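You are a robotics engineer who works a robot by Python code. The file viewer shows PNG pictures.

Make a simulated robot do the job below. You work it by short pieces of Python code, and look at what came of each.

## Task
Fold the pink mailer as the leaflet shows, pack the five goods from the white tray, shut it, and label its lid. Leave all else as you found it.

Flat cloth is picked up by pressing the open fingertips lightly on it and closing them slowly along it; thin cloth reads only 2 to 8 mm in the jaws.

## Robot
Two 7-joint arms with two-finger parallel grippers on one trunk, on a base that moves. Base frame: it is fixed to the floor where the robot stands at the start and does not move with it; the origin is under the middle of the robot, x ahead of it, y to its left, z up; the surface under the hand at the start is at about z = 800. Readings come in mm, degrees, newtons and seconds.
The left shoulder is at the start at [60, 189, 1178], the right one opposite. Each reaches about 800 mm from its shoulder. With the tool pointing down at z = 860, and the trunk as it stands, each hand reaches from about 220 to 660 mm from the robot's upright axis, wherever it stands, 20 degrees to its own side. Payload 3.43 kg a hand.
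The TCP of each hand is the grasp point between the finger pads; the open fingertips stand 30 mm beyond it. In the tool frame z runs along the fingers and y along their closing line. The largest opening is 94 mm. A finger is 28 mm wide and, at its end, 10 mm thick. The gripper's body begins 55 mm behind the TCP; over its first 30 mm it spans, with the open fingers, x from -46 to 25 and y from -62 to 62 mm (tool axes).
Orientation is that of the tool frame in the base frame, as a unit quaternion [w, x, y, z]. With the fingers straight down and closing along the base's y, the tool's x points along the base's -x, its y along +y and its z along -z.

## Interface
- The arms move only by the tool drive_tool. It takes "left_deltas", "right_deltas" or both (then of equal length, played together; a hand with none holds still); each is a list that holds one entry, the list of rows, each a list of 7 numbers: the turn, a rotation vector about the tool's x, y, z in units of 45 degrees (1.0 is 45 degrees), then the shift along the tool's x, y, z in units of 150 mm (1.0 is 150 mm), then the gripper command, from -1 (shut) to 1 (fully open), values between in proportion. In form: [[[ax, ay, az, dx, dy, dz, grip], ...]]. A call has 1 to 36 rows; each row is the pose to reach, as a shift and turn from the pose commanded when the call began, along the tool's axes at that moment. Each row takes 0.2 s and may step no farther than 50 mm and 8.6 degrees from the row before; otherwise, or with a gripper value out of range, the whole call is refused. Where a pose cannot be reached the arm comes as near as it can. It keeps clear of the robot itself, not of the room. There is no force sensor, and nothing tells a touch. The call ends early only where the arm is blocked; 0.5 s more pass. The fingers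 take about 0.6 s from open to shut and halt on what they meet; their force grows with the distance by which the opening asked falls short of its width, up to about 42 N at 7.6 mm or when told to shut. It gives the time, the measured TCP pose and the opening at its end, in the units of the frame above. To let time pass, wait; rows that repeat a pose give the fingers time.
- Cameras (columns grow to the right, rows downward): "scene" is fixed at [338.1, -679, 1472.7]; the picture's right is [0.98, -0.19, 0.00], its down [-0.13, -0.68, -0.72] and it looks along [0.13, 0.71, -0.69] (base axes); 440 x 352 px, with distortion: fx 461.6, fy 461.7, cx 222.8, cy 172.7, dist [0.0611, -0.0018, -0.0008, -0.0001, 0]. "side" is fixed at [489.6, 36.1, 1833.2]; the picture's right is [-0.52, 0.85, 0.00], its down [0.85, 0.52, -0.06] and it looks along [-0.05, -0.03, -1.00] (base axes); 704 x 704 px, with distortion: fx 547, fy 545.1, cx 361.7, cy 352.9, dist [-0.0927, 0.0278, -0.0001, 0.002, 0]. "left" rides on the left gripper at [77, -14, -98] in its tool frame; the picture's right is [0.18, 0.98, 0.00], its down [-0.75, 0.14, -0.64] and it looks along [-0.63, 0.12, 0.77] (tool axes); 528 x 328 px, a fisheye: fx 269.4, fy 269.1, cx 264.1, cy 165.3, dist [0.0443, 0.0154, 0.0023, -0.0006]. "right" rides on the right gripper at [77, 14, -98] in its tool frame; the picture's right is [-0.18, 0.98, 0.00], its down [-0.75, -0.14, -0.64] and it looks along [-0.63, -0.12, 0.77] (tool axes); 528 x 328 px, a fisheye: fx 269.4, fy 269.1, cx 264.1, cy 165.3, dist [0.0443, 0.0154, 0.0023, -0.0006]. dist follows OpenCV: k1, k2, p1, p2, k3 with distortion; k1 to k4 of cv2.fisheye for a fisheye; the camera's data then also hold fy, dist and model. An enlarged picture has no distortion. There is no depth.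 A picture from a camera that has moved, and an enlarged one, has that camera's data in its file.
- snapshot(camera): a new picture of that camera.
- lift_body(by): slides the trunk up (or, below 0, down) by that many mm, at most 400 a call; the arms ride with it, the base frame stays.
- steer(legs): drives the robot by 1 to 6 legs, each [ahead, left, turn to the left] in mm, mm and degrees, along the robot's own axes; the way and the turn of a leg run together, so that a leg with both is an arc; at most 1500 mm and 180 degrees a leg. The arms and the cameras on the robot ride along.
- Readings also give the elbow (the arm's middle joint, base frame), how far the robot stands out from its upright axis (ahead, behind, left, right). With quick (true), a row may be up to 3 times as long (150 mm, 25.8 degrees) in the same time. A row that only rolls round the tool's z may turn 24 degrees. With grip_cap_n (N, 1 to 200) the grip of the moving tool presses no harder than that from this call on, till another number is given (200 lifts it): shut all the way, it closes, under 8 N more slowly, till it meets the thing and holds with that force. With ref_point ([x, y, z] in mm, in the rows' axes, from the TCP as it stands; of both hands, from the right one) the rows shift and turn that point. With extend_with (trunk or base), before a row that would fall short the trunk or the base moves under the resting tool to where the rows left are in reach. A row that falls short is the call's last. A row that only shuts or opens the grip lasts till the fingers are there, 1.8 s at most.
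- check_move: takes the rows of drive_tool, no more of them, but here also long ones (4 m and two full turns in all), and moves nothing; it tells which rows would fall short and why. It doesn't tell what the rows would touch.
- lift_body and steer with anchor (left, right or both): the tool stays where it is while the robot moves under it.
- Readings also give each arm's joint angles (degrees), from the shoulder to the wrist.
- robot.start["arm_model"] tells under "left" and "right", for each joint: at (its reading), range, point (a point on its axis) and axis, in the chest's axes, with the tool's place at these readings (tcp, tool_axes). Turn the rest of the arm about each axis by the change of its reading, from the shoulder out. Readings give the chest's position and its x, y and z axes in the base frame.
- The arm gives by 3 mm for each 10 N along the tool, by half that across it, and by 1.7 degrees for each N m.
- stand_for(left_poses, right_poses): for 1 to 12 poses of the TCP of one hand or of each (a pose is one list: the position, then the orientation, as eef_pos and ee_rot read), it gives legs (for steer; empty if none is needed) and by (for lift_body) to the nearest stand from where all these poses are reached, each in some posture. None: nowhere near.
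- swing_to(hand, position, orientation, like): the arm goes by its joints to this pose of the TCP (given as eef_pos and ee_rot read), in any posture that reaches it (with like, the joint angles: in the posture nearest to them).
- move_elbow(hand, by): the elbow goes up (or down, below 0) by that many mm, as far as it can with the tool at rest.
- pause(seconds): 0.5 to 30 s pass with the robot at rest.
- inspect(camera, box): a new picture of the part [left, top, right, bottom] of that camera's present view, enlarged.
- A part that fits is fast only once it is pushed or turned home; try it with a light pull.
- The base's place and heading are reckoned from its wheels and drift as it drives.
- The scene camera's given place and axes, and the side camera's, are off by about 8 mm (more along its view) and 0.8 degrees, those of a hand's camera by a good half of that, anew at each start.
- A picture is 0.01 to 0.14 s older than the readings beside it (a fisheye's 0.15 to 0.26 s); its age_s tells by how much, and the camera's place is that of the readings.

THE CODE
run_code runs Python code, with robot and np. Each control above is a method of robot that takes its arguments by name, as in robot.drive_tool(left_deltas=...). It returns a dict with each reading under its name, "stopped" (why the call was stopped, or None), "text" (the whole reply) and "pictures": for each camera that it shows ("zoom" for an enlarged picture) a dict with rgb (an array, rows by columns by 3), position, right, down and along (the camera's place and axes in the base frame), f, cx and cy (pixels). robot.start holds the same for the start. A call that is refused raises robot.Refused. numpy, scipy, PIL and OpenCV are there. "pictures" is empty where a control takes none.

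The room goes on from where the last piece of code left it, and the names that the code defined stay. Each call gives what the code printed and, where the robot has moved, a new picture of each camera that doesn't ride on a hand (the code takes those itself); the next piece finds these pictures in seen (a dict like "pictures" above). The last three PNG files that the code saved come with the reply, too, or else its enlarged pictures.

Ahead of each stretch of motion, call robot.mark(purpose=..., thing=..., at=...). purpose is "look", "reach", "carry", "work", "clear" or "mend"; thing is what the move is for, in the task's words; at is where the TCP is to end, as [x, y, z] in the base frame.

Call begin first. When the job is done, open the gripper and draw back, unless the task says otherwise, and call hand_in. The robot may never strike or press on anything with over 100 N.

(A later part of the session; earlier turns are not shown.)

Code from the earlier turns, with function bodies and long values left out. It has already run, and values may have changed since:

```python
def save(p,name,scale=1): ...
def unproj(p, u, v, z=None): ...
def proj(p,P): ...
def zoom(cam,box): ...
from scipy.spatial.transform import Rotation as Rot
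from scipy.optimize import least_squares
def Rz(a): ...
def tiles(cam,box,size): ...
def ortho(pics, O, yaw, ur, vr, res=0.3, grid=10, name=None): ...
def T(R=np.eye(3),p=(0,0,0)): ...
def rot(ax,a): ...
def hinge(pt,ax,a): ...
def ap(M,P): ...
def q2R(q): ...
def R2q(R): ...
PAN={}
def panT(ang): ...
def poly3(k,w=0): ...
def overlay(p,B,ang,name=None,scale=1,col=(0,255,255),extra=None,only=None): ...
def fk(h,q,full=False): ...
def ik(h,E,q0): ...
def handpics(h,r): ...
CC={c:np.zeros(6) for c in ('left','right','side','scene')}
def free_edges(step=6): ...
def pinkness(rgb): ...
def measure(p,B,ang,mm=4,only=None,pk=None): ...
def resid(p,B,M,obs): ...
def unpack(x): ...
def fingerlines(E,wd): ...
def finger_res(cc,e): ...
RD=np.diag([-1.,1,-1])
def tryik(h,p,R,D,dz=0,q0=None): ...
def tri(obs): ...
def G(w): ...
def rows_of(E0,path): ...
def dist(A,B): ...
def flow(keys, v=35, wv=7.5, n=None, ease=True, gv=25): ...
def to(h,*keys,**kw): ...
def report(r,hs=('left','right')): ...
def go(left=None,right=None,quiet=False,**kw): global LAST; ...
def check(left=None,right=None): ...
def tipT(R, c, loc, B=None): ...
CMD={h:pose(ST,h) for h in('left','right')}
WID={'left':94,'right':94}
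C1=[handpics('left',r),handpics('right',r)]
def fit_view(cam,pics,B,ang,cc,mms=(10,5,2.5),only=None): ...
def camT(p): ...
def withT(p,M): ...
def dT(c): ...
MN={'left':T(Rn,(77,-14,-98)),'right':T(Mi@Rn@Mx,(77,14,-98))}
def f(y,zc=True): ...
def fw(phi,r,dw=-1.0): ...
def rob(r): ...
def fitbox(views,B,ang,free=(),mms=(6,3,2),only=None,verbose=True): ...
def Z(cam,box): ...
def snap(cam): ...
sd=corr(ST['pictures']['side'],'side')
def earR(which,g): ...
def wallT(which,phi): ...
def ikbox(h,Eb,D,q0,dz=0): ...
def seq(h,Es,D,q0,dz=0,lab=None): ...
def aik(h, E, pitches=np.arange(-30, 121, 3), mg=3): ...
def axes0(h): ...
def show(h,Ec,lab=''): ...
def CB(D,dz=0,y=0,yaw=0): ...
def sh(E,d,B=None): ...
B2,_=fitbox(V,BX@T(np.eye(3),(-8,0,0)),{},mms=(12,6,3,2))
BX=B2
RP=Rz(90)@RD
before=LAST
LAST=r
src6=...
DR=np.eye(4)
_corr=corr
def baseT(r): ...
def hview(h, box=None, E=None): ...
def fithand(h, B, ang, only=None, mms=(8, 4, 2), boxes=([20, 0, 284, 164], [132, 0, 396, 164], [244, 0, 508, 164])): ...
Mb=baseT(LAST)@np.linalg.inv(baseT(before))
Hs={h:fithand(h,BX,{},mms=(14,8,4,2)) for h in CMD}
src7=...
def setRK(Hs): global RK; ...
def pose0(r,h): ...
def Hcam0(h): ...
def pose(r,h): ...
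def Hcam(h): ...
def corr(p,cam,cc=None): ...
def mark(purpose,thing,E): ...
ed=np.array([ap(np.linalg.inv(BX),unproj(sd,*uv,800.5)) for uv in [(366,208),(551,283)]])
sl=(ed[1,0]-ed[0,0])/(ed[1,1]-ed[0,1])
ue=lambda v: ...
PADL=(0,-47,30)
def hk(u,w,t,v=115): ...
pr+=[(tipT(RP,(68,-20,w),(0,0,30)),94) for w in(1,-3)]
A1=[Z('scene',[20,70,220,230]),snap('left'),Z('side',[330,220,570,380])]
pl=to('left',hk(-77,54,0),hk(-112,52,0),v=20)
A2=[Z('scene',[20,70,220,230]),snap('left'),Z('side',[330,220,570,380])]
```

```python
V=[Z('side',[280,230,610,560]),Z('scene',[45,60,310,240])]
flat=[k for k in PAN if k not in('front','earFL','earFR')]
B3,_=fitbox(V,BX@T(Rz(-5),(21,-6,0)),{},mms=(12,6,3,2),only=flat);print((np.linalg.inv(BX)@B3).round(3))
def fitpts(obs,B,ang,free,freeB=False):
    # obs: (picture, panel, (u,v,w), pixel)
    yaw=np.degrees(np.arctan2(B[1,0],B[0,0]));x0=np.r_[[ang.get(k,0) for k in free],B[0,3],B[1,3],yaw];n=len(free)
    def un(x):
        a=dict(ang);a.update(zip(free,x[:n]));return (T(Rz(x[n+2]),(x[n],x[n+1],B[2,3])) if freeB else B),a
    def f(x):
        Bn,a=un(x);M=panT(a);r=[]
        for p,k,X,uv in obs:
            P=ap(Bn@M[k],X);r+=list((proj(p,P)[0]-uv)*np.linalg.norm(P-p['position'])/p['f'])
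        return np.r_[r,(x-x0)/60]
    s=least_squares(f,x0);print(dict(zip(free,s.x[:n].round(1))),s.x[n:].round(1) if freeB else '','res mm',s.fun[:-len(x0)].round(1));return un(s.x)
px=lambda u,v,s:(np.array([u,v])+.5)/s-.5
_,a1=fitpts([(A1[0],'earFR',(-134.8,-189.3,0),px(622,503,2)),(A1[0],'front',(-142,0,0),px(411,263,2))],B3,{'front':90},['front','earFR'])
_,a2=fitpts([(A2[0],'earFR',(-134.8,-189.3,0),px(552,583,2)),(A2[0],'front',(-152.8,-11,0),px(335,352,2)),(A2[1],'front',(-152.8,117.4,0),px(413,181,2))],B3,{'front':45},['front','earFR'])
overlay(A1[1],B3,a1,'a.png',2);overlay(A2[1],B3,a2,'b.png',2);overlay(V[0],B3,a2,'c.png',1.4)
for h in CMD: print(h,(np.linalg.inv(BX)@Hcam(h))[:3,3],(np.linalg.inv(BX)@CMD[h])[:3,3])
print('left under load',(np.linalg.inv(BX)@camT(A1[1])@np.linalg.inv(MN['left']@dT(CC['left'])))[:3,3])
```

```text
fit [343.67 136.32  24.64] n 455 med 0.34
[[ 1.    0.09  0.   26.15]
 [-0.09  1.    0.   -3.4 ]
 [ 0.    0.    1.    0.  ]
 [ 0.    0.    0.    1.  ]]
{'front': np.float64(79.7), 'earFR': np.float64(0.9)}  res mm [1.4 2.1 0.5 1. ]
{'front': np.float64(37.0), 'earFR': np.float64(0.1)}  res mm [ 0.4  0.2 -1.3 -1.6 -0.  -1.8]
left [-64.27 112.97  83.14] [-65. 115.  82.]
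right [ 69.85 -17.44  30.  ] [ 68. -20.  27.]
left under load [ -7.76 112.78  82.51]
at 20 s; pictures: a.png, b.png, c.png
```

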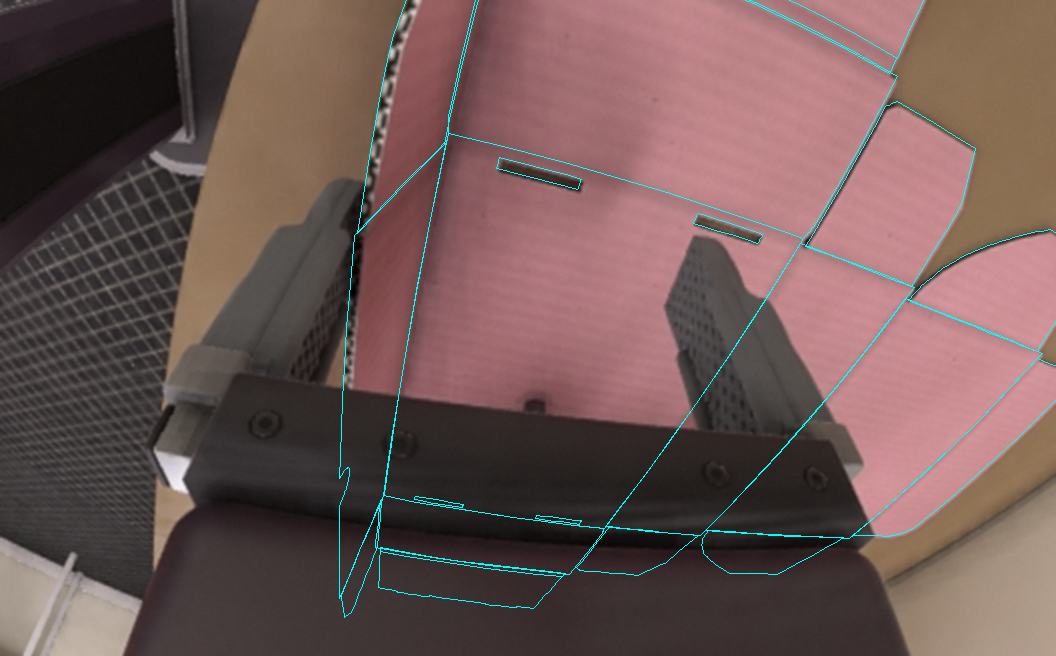

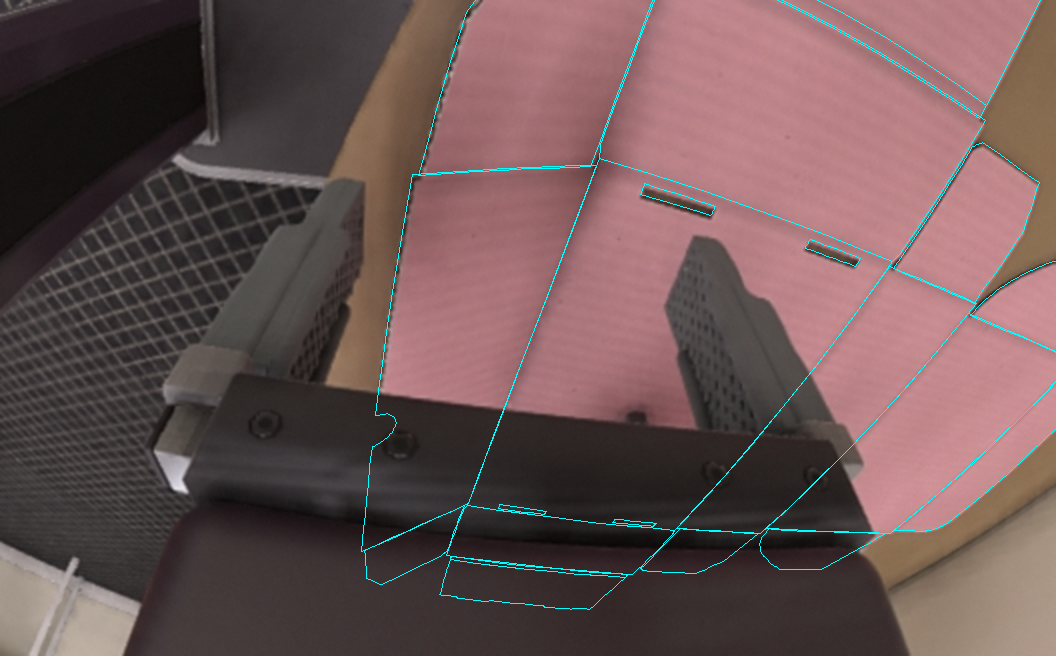

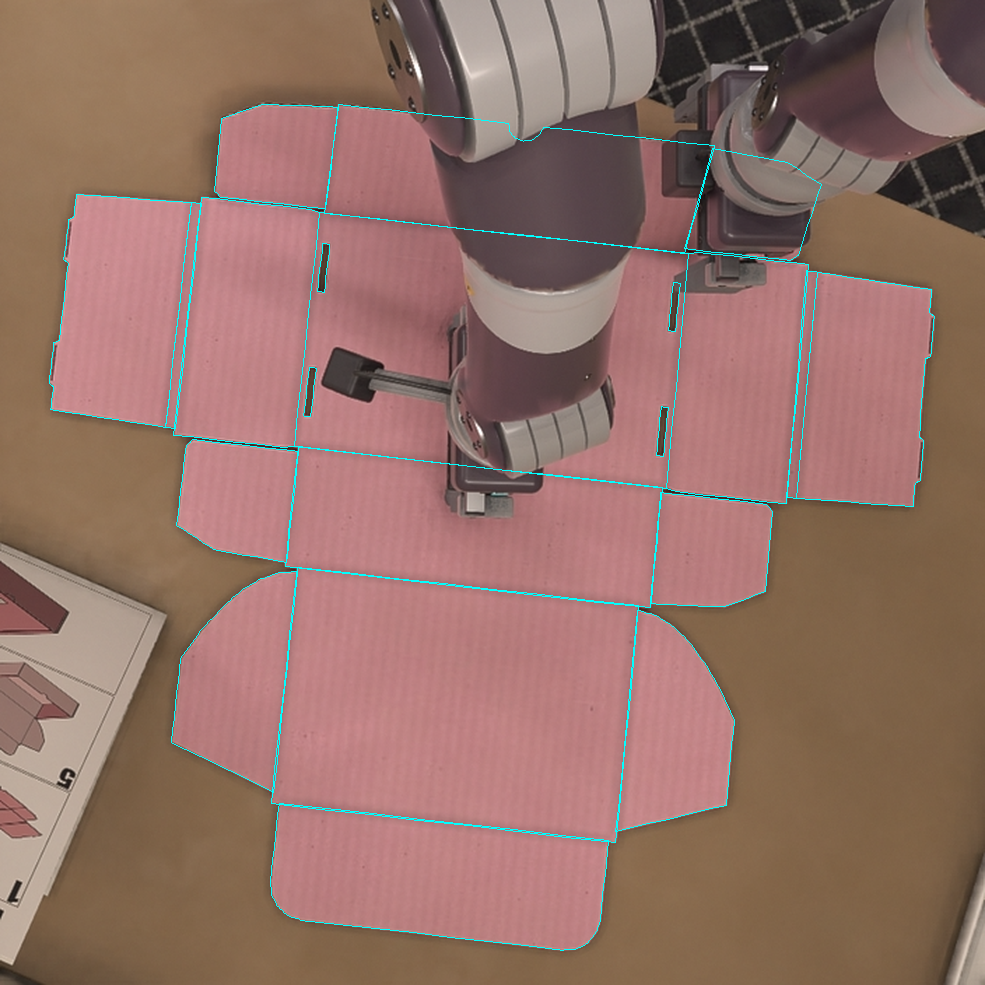

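```python
def fitpic(h,P,E0,B,ang,only=None,mms=(6,3,2)):
    x=np.zeros(6);M=panT(ang);X=MN[h]@dT(CC[h])
    def Eo(x): return T(Rot.from_rotvec(np.radians(x[:3])).as_matrix()@E0[:3,:3],E0[:3,3]+x[3:])
    for mm in mms:
        O=[measure(withT(p,Eo(x)@X),B,ang,mm,only) for p in P]
        s=least_squares(lambda x:np.r_[rob(np.concatenate([resid(withT(p,Eo(x)@X),B,M,o) for p,o in zip(P,O)])/.5),x/np.r_[.6,.6,.6,8,8,8]],x);x=s.x
    print(h,'rot',(B[:3,:3].T@x[:3]).round(2),'shift(box)',(B[:3,:3].T@x[3:]).round(2),[len(o) for o in O],np.median(np.abs(s.fun)).round(2))
fitpic('left',[A1[1]],hk(-53,52,0)[0],B3,a1,flat)
fitpic('left',[A2[1]],hk(-112,52,0)[0],B3,a2,flat)
fithand('right',B3,a2,flat)
fitpic('left',C1[0]['pics'],C1[0]['Hc'],T(Rz(29.4),(325.79,132.65,801.54)),{})
save(zoom('scene',[135,105,205,160]),'a.png',2.2)
```

```text
left rot [-0.05  0.52 -0.24] shift(box) [-2.34 -1.09  1.87] [82] 0.13
left rot [-0.04 -0.22 -0.01] shift(box) [ 0.48 -0.38  1.32] [73] 0.12
right hand-cmd rot [-0.02 -0.01 -0.01] shift(box) [1.1  0.87 3.62] [17, 0, 0, 0] 0.14
left rot [ 0.02  0.14 -0.14] shift(box) [-0.29  1.07 -0.43] [64, 21, 3, 33] 0.21
at 20 s; pictures: a.png
```

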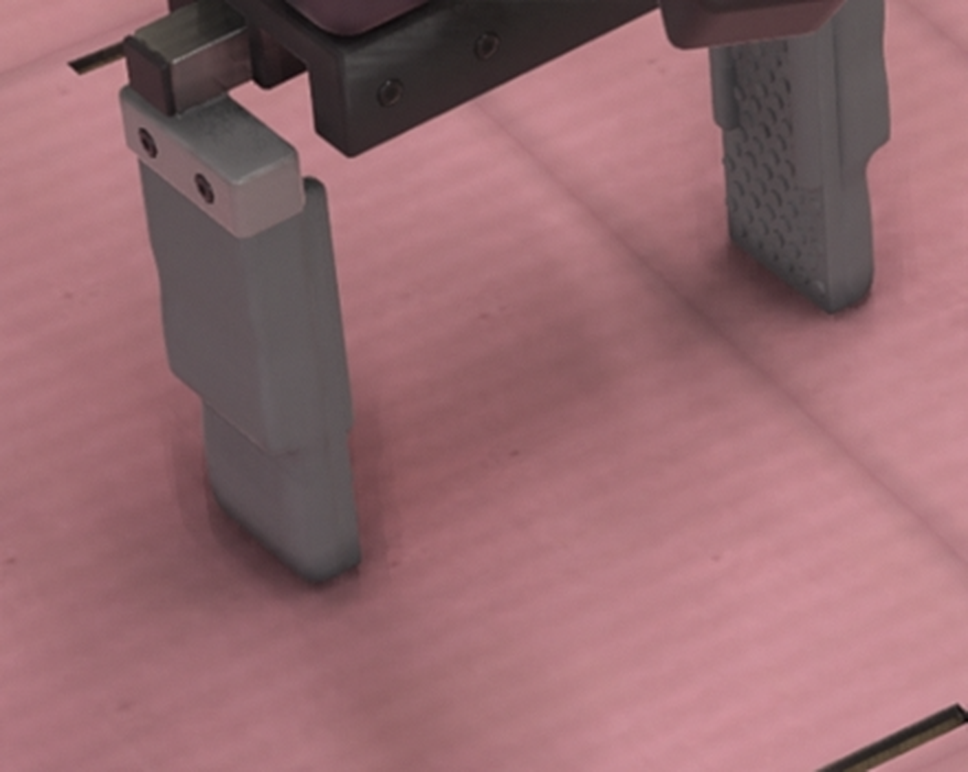

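```python
BX=B3
Er=CMD['right']
pr=[(Er,74),(Er,54),(Er,54),(sh(Er,(0,0,-3.5)),54),(sh(Er,(0,0,-7)),54)]
def fwp(phi,s=14,v=105):
    a=np.radians(phi)
    if phi<=90: return hk(-76.2-76.6*np.cos(a)-np.sin(a),76.6*np.sin(a)-np.cos(a)-s,0,v)
    r=76.6-s;return hk(-76.2-r*np.cos(a)-np.sin(a),r*np.sin(a)-np.cos(a),0,v)
pl=to('left',hk(-144,36,0,105),hk(-140,31.3,0,105),n=5)
pl+=[fwp(a) for a in(38,44,53,62,72,82,90,99,108,117,124,130)]
check(pl,pr)
mark('work','front wall of the pink mailer',pl[-1][0])
r=go(pl,pr)
A1=[Z('scene',[40,70,240,230]),snap('left')]
r=go(to('left',fwp(105),hk(-80,62,0,105),hk(-112,54,0,105),v=22))
A2=[Z('scene',[40,70,240,230]),snap('left')]
V=[Z('side',[280,230,610,560]),Z('scene',[45,60,310,240])]
B4,_=fitbox(V,BX,{},mms=(10,6,3,2),only=flat);print((np.linalg.inv(BX)@B4).round(3))
overlay(A1[0],B4,{'front':130},'a.png',2);overlay(A2[0],B4,{'front':87},'b.png',2);overlay(A2[1],B4,{'front':87},'c.png',2)
```

```text
17 rows: every row is in reach
!! time_s: 21.2
left_eef_pos: [209.4, 190.1, 884.5]
left_ee_rot: [0.002, 0.504, 0.864, 0.001]
left_gripper_width: 93.7
left_joint angles: [-15.8, 44.3, 8.9, 128.9, 0.1, -2.2, -73.9]
left_elbow: [183.2, 182.5, 1360.9]
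right_eef_pos: [392.7, 138.7, 832.4]
right_ee_rot: [0.001, 0.863, -0.506, 0.001]
right_gripper_width: 76.6
right_joint angles: [-22.4, 66.9, -0.7, 90.9, -0.2, 22.9, -67.5]
right_elbow: [305.0, 34.0, 1272.9]
left joints allow a turn about the tool's z of: [260.0, -360.0]
right joints allow a turn about the tool's z of: [240.0, -100.0]
trunk travel left (down, up): [-753.0, 237.0]
robot x, y, heading: [-32.5, -72.2, 28.9]
stands out: [524.0, 255.0, 270.0, 274.0]
chest position: [-27.6, -69.6, 1180.1]
chest axes: [[0.8741, 0.4857, -0.0019], [-0.4858, 0.8741, -0.0004], [0.0014, 0.0013, 1.0]]
stopped in row 2 (right hand): the arm was blocked; the commanded pose is now the measured one
left box [-101.5  108.4   83. ] err [-111.7    3.4    4.4] rot [-0.1 -0.2  5.6] w 93.7 q [-16  44   9 129   0  -2 -74]
right box [ 45.3 -12.8  30.9] err [ 2.  -0.2 10.9] rot [-0.2  0.  -0. ] w 76.6 q [-22  67  -1  91   0  23 -68]
t 21.2 chest z 1180.1 stopped stopped in row 2 (right hand): the arm was blocked; the commanded pose is now the measured one
Traceback (most recent call last):
  File "code31", line 13, in <module>
    r=go(pl,pr)
RuntimeError: stopped
at 21 s; pictures: scene, side
```

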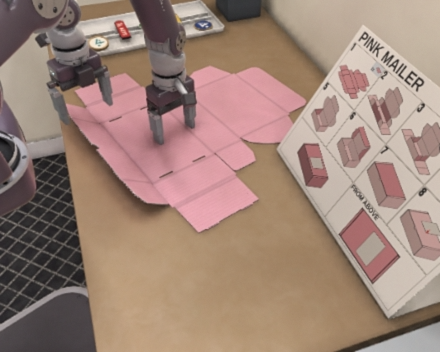

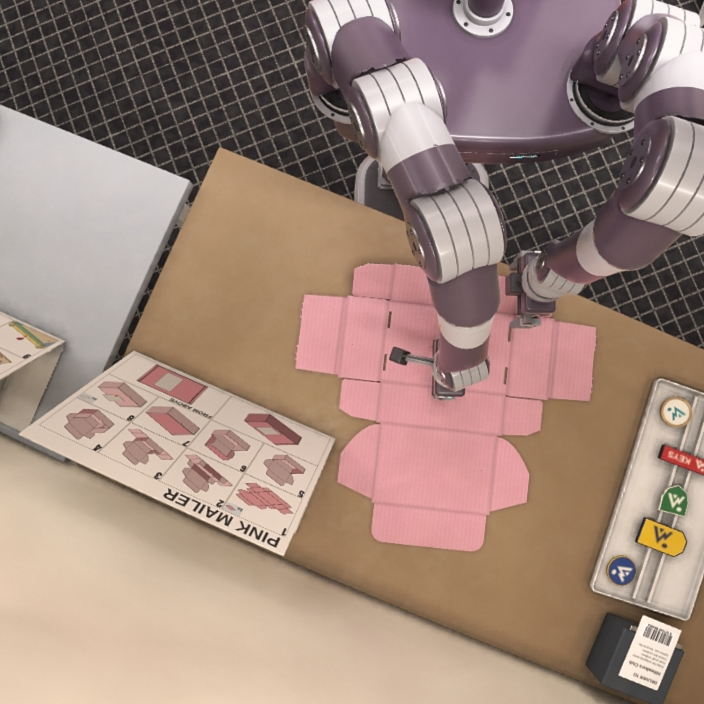

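```python
src8=r'''
def resync(hs=('left','right')):
    for h in hs:
        A,B_=pose(LAST,h),Hcam(h)
        CMD[h]=T(Rot.from_matrix([A[:3,:3],B_[:3,:3]]).mean().as_matrix(),(A[:3,3]+B_[:3,3])/2);WID[h]=LAST[h+'_gripper_width']
def go(left=None,right=None,quiet=False,**kw):
    global LAST
    P={h:list(p) for h,p in (('left',left),('right',right)) if p}
    n=max(len(p) for p in P.values())
    for h in P: P[h]+= [P[h][-1]]*(n-len(P[h]))
    nc=int(np.ceil(n/36));sz=int(np.ceil(n/nc))
    for i in range(0,n,sz):
        a={h+'_deltas':[rows_of(CMD[h],P[h][i:i+sz])] for h in P}
        r=robot.drive_tool(**a,**kw);LAST=r
        for h in P: CMD[h],WID[h]=P[h][i:i+sz][-1]
        if r['stopped'] or 'short' in r['text']:
            print('!!',r['stopped'],[l for l in r['text'].split('\n') if 'short' in l]);report(r,P);resync(P);raise RuntimeError('stopped')
    if not quiet: report(r)
    return r
'''
exec(src8)
CMD['left']=hk(-112,52,0)[0];CMD['left']=T(np.eye(3),(0,0,0))@B2@np.linalg.inv(BX)@CMD['left'];CMD['left']=T(CMD['left'][:3,:3],CMD['left'][:3,3]+B2[:3,:3]@[.5,-.4,1.2])
CMD['right']=B2@T(RP,(69.1,-19.1,30.7));WID['right']=76.6;WID['left']=94
report(LAST)
Er=CMD['right']
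pr=[(sh(Er,(0,0,2.5)),76.6),(sh(Er,(0,0,2.5)),76.6),(sh(Er,(0,0,2.5)),64),(sh(Er,(0,0,2.5)),64)]+[(sh(Er,(0,0,-d)),64) for d in(0,3,6,9)]
pl=to('left',hk(-144,36,0,105),hk(-141,31.3,0,105),n=8)
pl+=[fwp(a) for a in(38,44,53,62,72,82,90,99,108,117,124,130)]
mark('work','front wall of the pink mailer',pl[-1][0])
r=go(pl,pr)
A1=[Z('scene',[40,70,240,230]),snap('left')]
r=go(to('left',fwp(105),hk(-80,62,0,105),hk(-112,54,0,105),v=22))
A2=[Z('scene',[40,70,240,230]),snap('left')]
V=[Z('side',[280,230,610,560]),Z('scene',[45,60,310,240])]
B4,_=fitbox(V,BX,{},mms=(10,6,3,2),only=flat);print((np.linalg.inv(BX)@B4).round(3))
overlay(A1[0],B4,{'front':130},'a.png',2);overlay(A2[0],B4,{'front':87},'b.png',2);overlay(A2[1],B4,{'front':87},'c.png',2)
```

```text
left box [-101.5  108.4   83. ] err [-0.2 -0.6 -0.2] rot [-0.1 -0.2  0.2] w 93.7 q [-16  44   9 129   0  -2 -74]
right box [ 45.3 -12.8  30.9] err [ 1.  -1.2  0.2] rot [-0.2  0.  -0. ] w 76.6 q [-22  67  -1  91   0  23 -68]
t 21.2 chest z 1180.1 stopped stopped in row 2 (right hand): the arm was blocked; the commanded pose is now the measured one
left box [  8.6 102.8  79.7] err [-1.7 -2.2  1.1] rot [ 0.1  0.3 -0.1] w 93.7 q [-14  54   2 106   0  18 -82]
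right box [ 45.7 -12.1  31. ] err [ 1.5 -0.4  9.3] rot [-0.1 -0.1 -0.2] w 64.3 q [-22  67  -1  90   0  23 -68]
t 25.6 chest z 1181.5 stopped None
left box [-65.6 103.3  83.7] err [-0.6 -1.7 -0.3] rot [ 0.   0.  -0.1] w 93.7 q [-15  46   8 121   0   5 -80]
right box [ 45.7 -12.1  31. ] err [ 1.5 -0.4  9.3] rot [-0.1 -0.1 -0.2] w 64.3 q [-22  67  -1  90   0  23 -68]
t 27.7 chest z 1181.5 stopped None
fit [343.89 136.67  24.6 ] n 423 med 0.28
[[ 1.    0.    0.    0.36]
 [-0.    1.    0.    0.23]
 [ 0.    0.    1.    0.  ]
 [ 0.    0.    0.    1.  ]]
at 28 s; pictures: scene, side, a.png, b.png, c.png
```

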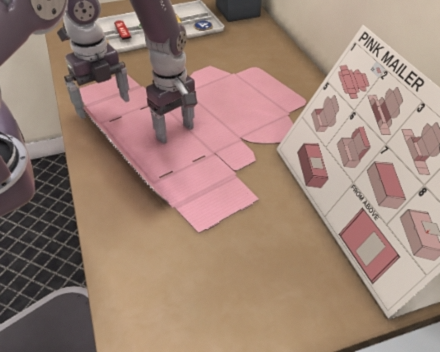

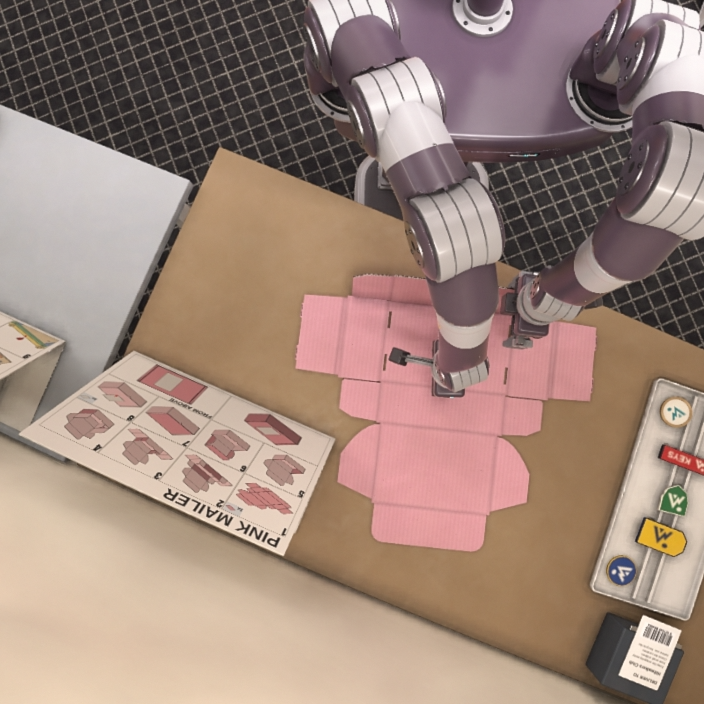

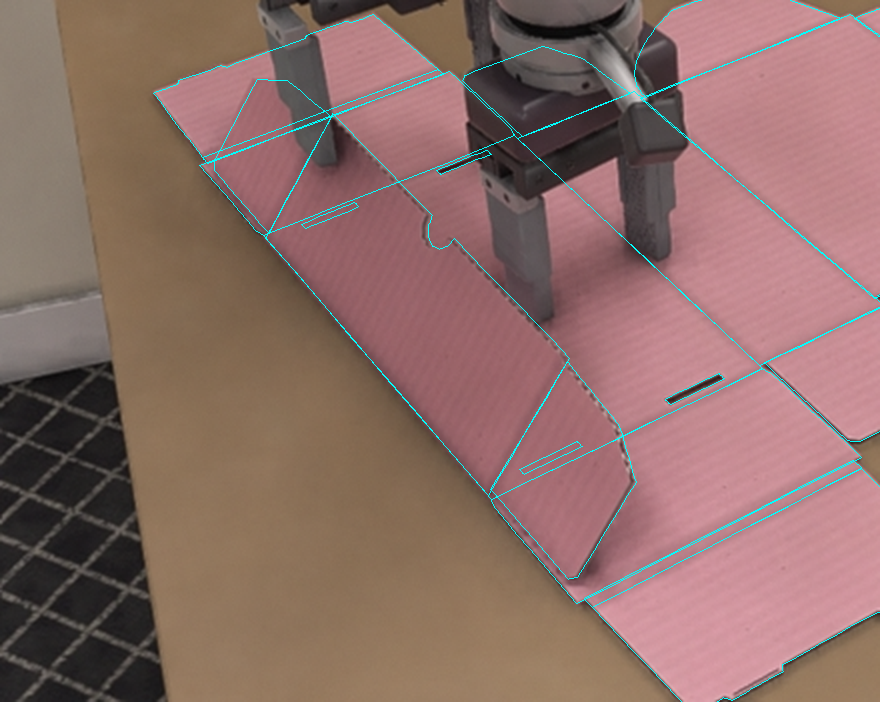

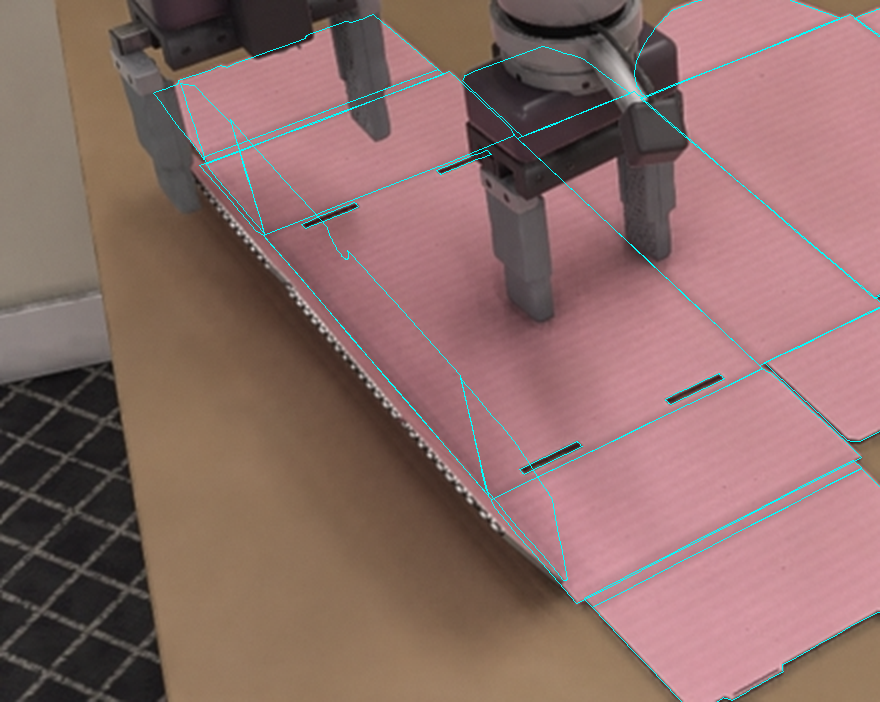

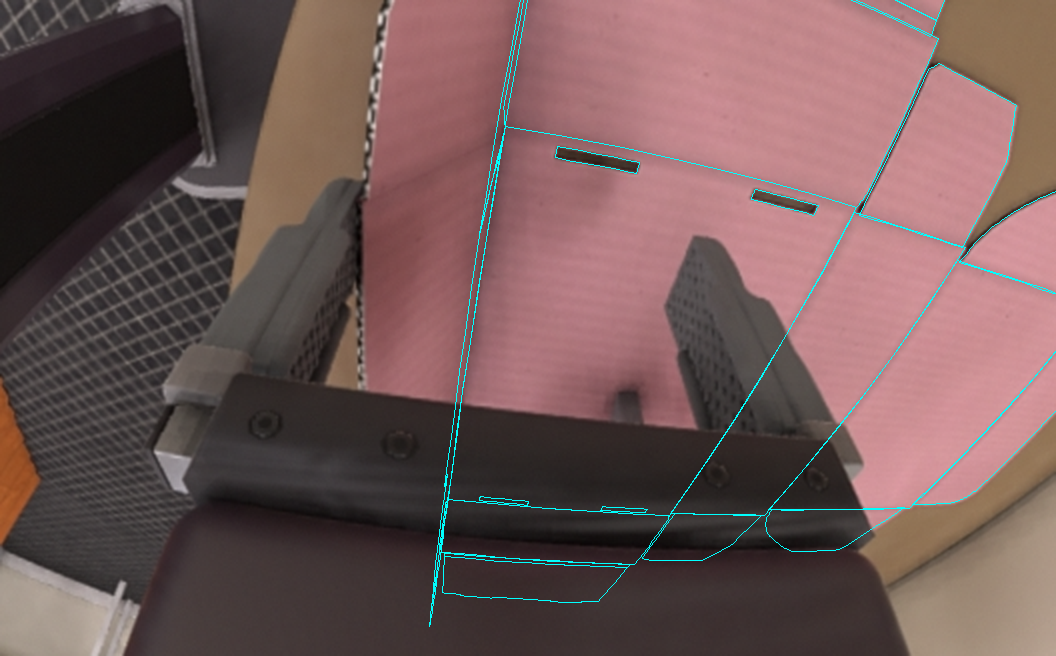

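```python
BX=B4
mark('clear','front wall of the pink mailer',hk(-132,42,0,105)[0])
r=go(to('left',hk(-122,47,0,105),hk(-132,42,0,105),v=15))
A3=[Z('scene',[40,70,240,230]),snap('left')]
overlay(A3[0],BX,{'front':58},'a.png',2);overlay(A3[1],BX,{'front':58},'b.png',2)
```

```text
left box [-85.8 104.1  70.8] err [-0.8 -0.9 -1.2] rot [ 0.1 -0.1 -0. ] w 93.7 q [-16  46  10 123  -1   0 -79]
right box [ 45.4 -12.2  31. ] err [ 1.5 -0.4  9.3] rot [-0.1 -0.1 -0.2] w 64.3 q [-22  67  -1  90   0  23 -68]
t 28.7 chest z 1181.5 stopped None
at 29 s; pictures: scene, side, a.png, b.png
```

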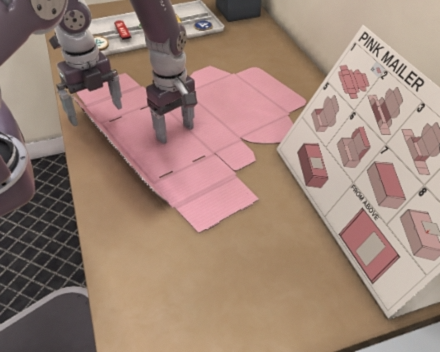

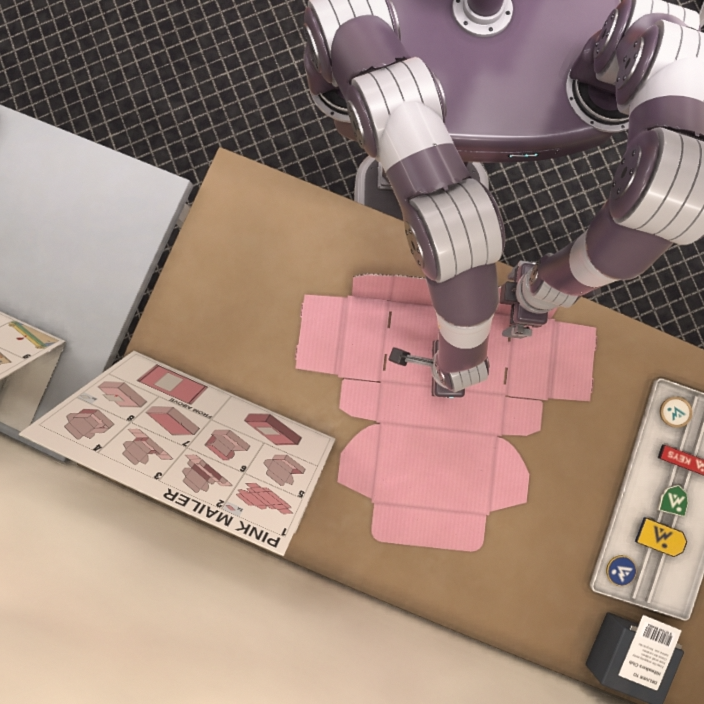

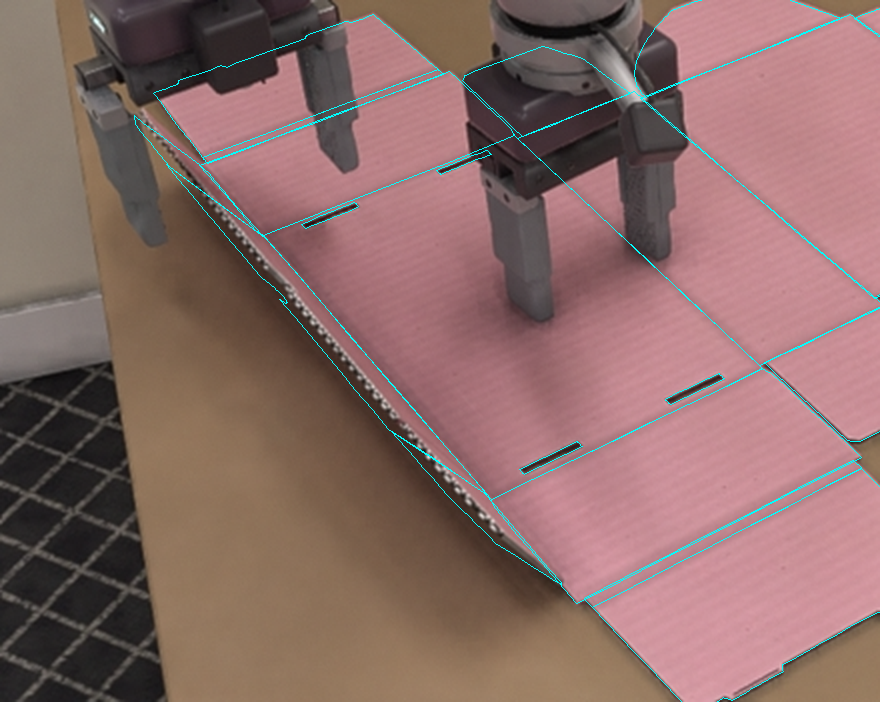

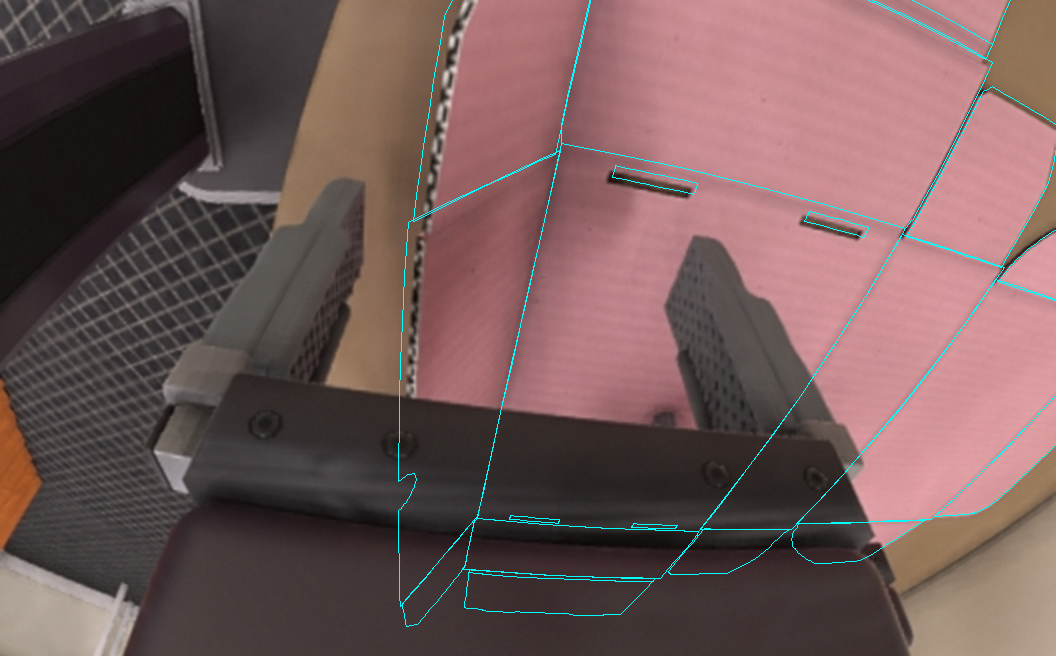

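```python
def fwq(phi,r=62.6,v=105):
    a=np.radians(phi);t=np.interp(phi,[110,150],[0,6]);off=np.interp(phi,[140,165],[1,1.5])
    return hk(-76.2-r*np.cos(a)-off*np.sin(a),r*np.sin(a)-off*np.cos(a),t,v)
pl=[hk(-124,48,0,105),hk(-116,52,0,105)]+[fwp(a) for a in(63,74,86)]+[fwq(a) for a in(99,112,124,134,141)]
mark('work','front wall of the pink mailer',fwq(176)[0])
r=go(pl)
Er=CMD['right']
pr=to('right',(sh(Er,(0,0,14)),64),(sh(Er,(8,-10,60)),64),v=30)
def zerr(r,h): return (pose(r,h)[2,3]+Hcam(h)[2,3])/2-CMD[h][2,3]
r=go([fwq(146),fwq(151)],pr,quiet=True);print(151,zerr(r,'left'))
for a in(161,170,177):
    if zerr(r,'left')>6: print('stiff');break
    r=go([fwq(a-4),fwq(a)],quiet=True);print(a,zerr(r,'left'))
report(r)
A1=[Z('scene',[40,70,240,230]),snap('left')]
overlay(A1[0],BX,{'front':175},'a.png',2);overlay(A1[1],BX,{'front':175},'b.png',2)
```

```text
left box [ 12.1 103.2  75.7] err [-4.1 -1.8  1.8] rot [ 0.1  0.2 -0.3] w 93.7 q [-14  53   5 106  -3  12 -79]
right box [ 45.4 -12.2  31. ] err [ 1.5 -0.4  9.3] rot [-0.1 -0.1 -0.2] w 64.3 q [-22  68  -1  90   0  23 -68]
t 31.0 chest z 1181.2 stopped None
151 4.028742016508886
161 10.166250157778563
stiff
left box [ 23.9 103.7  66.5] err [-2.3 -1.3 10. ] rot [-0.2  2.1 -0.4] w 93.7 q [-13  56   4 103  -2  13 -80]
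right box [ 50.6 -21.4  84.1] err [-1.2  0.4  2.4] rot [-0.1 -0.1 -0. ] w 64.3 q [-21  60  -2  94   0  28 -69]
t 33.0 chest z 1180.6 stopped None
at 33 s; pictures: scene, side, a.png, b.png
```

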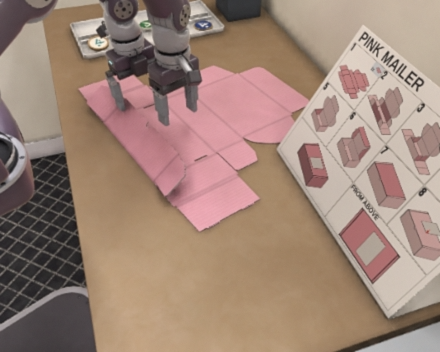

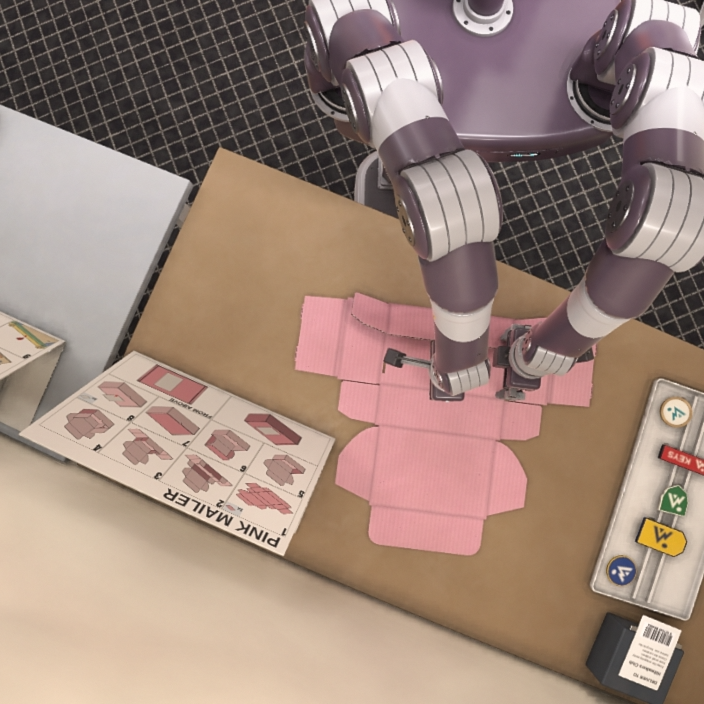

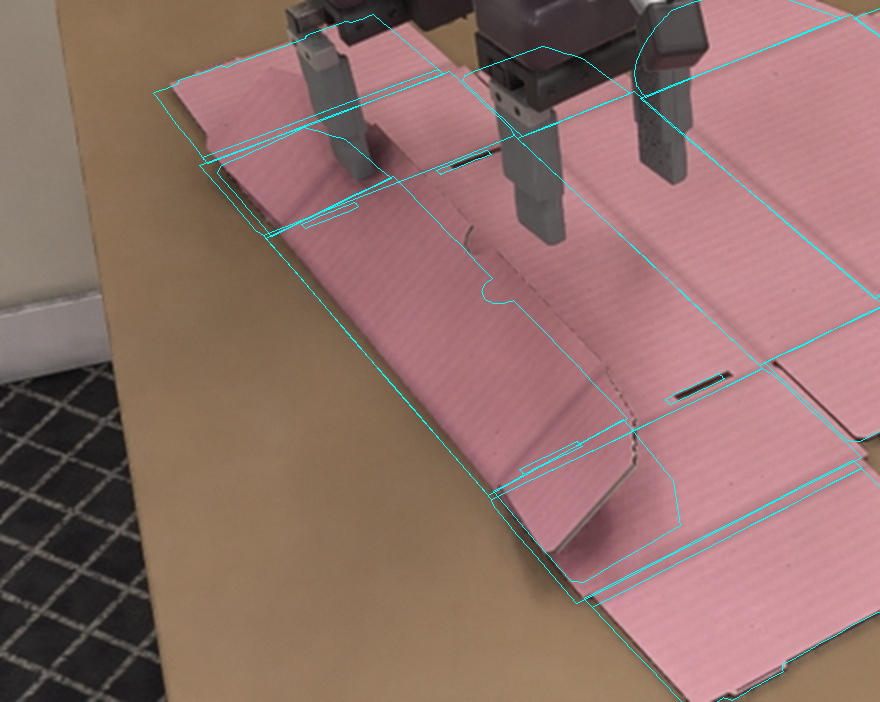

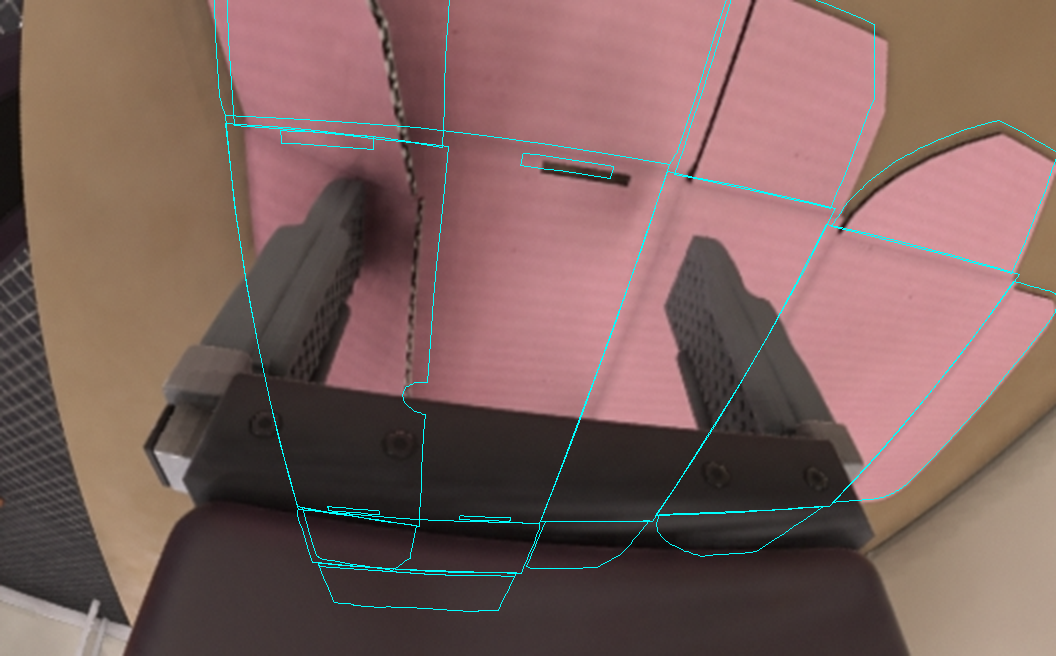

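```python
V=[Z('side',[280,230,610,560]),Z('scene',[45,60,310,240])]
flat2=[k for k in flat if 'side' not in k and 'inner' not in k and 'spine' not in k]
B5,a5=fitbox(V,BX@T(Rz(-1),(5,-2,0)),{},free=['sideL','sideR'],mms=(10,6,3,2),only=flat);print((np.linalg.inv(BX)@B5).round(3))
_,a1=fitpts([(A1[0],'earFR',(-79.3,-185.3,0),px(553,551,2)),(A1[0],'earFR',(-134.8,-189.3,0),px(635,463,2)),(A1[0],'front',(-152.8,-117.4,0),px(606,368,2)),(A1[1],'front',(-152.8,117.4,0),px(421,199,2))],B5,{'front':147},['front','earFR'])
ZZ=Z('scene',[140,165,200,215]);save(ZZ,'a.png',2)
Bold=BX;BX=B5
pl=[fwq(a) for a in(150,138,122,104)]+[hk(-80,62,0,105),hk(-100,62,0,105),hk(-112,62,0,105)]
mark('clear','front wall of the pink mailer',pl[-1][0])
r=go(pl)
A2=[Z('scene',[40,70,240,230]),snap('left')]
overlay(A2[0],BX,{'front':71},'b.png',2);overlay(A2[1],BX,{'front':71},'c.png',2)
```

```text
fit [350.92 140.01  23.6    0.48   0.14] n 395 med 0.28
[[ 1.    0.02  0.    7.78]
 [-0.02  1.    0.    0.11]
 [ 0.    0.    1.    0.  ]
 [ 0.    0.    0.    1.  ]]
{'front': np.float64(144.4), 'earFR': np.float64(-16.6)}  res mm [-2.2  2.   0.2  0.8  0.5 -1.5  1.2 -0.5]
left box [-64.8 102.2  92.4] err [ 0.2 -2.8  0.4] rot [ 0.1 -0.3 -0.1] w 93.7 q [-15  44   9 119  -1   7 -80]
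right box [ 45.9 -20.3  83.1] err [1.4 0.8 1.4] rot [-0.1  0.2 -0. ] w 64.3 q [-21  60  -1  94   0  28 -69]
t 38.9 chest z 1178.5 stopped None
at 39 s; pictures: scene, side, a.png, b.png, c.png
```

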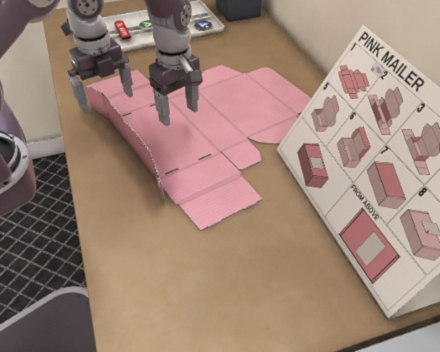

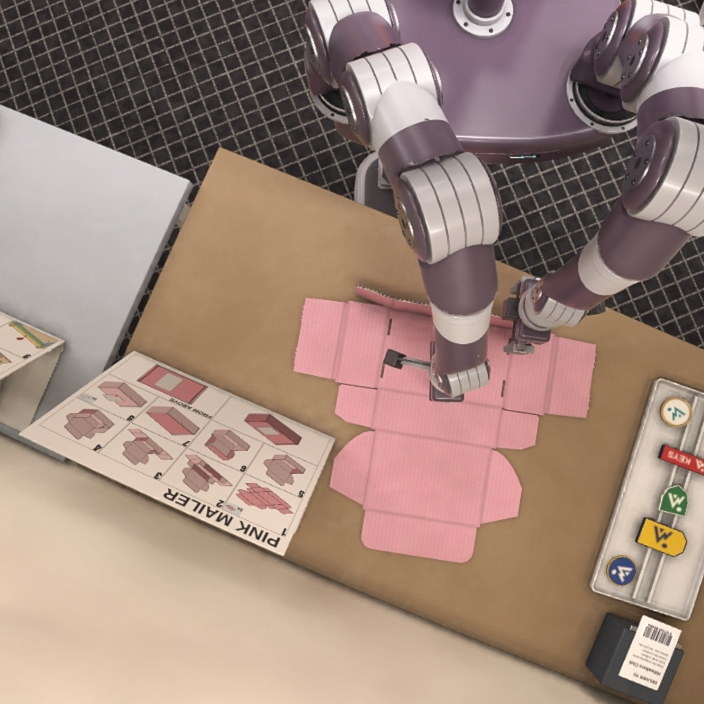

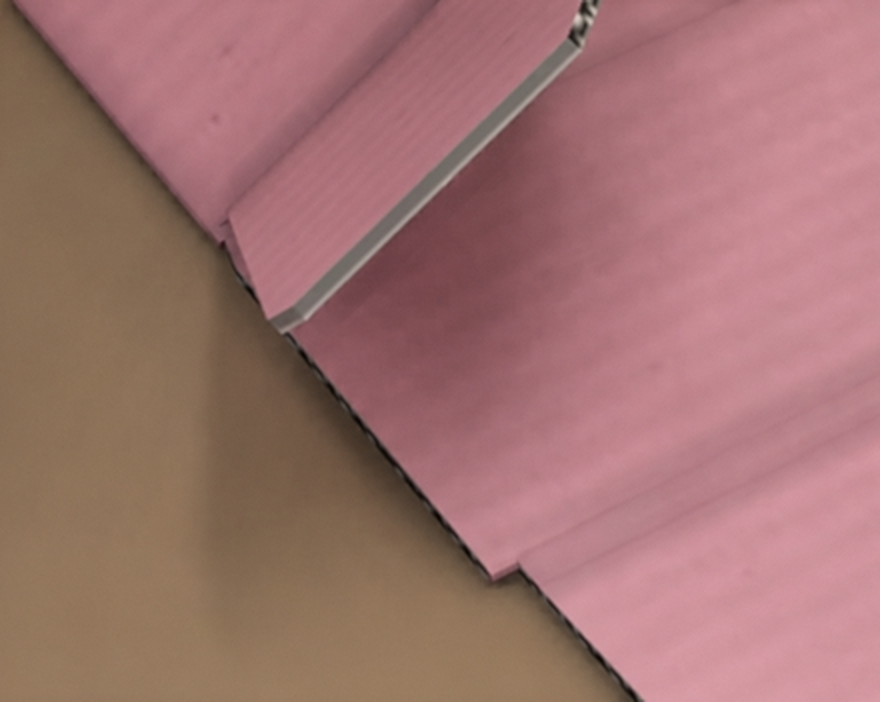

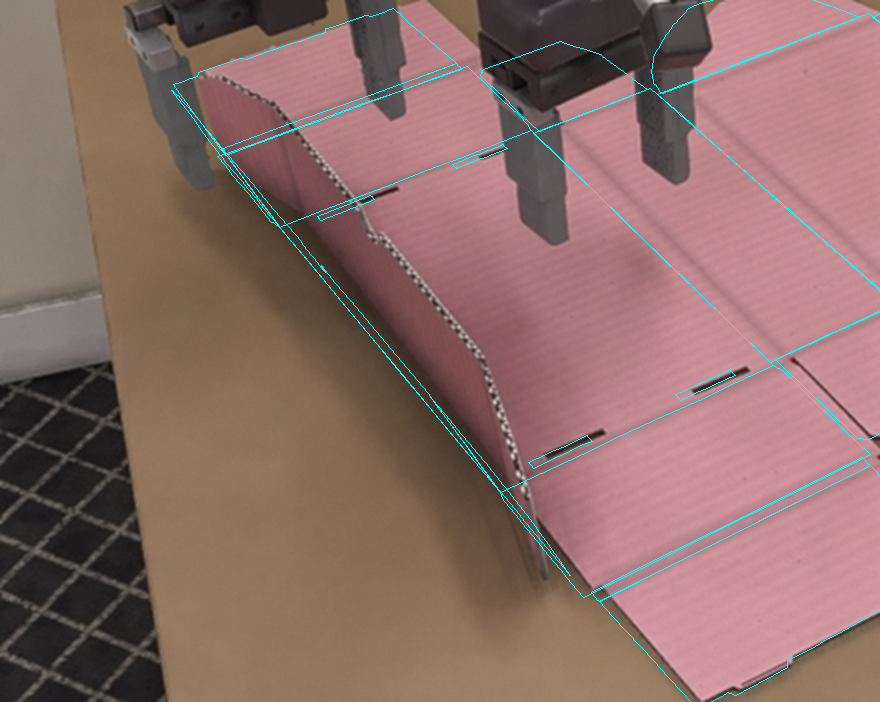

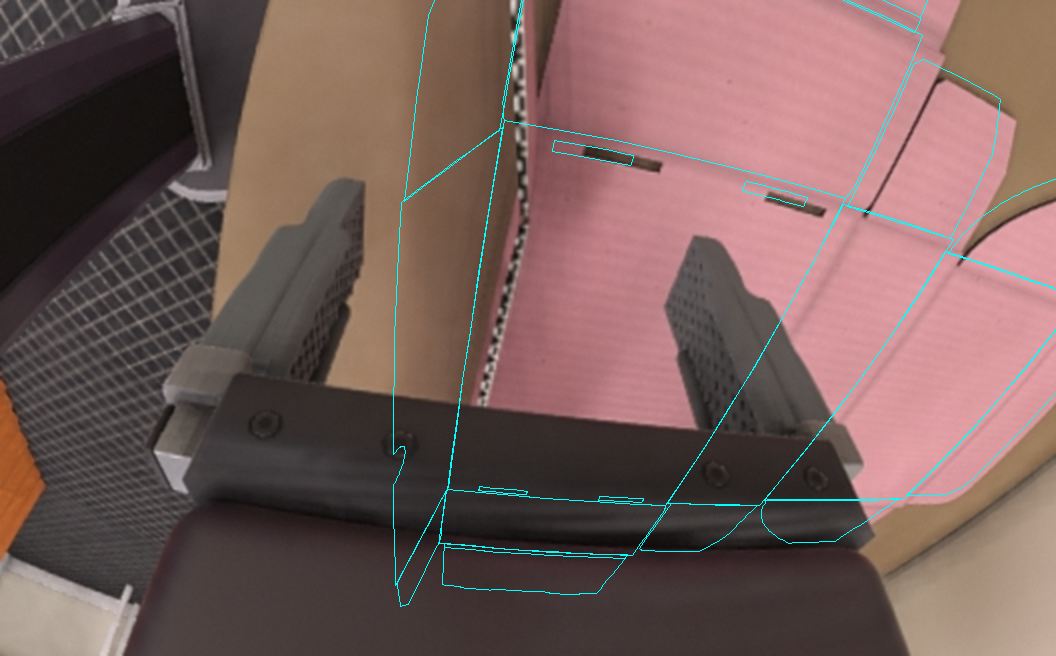

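```python
V=[Z('side',[280,240,610,570]),Z('scene',[45,60,320,240])]
B6,_=fitbox(V,BX@T(Rz(-1),(9,0,0)),{},mms=(10,6,3,2),only=flat);print((np.linalg.inv(BX)@B6).round(3))
BX=B6
_,ANG=fitpts([(A2[0],'earFR',(-79.3,-185.3,0),px(545,577,2)),(A2[0],'front',(-152.8,-117.4,0),px(483,358,2)),(A2[0],'front',(-152.8,117.4,0),px(277,106,2)),(A2[0],'earFL',(-134.8,189.3,0),px(198,72,2))],BX,{'front':82},['front','earFR','earFL'])
overlay(V[0],BX,ANG,'a.png',1.4);overlay(A2[0],BX,ANG,'b.png',2)
print('leaflet corner',ap(np.linalg.inv(BX),[(601,40,801),(750,64,1060),(659,-374,801)]),'robot',ap(np.linalg.inv(BX)@RK,(-32.5,-72.3,0)))
```

```text
fit [361.6  144.07  21.84] n 423 med 0.29
[[ 1.    0.03  0.   11.41]
 [-0.03  1.    0.   -0.55]
 [ 0.    0.    1.    0.  ]
 [ 0.    0.    0.    1.  ]]
{'front': np.float64(87.2), 'earFR': np.float64(-13.8), 'earFL': np.float64(-13.6)}  res mm [ 0.3  0.9  0.9  0.3 -1.6 -3.1  1.2  2.3]
leaflet corner [[ 183.49 -185.68   -0.54]
 [ 330.73 -218.84  258.46]
 [  83.29 -591.53   -0.54]] robot [-446.36  -54.8  -801.54]
at 39 s; pictures: a.png, b.png
```

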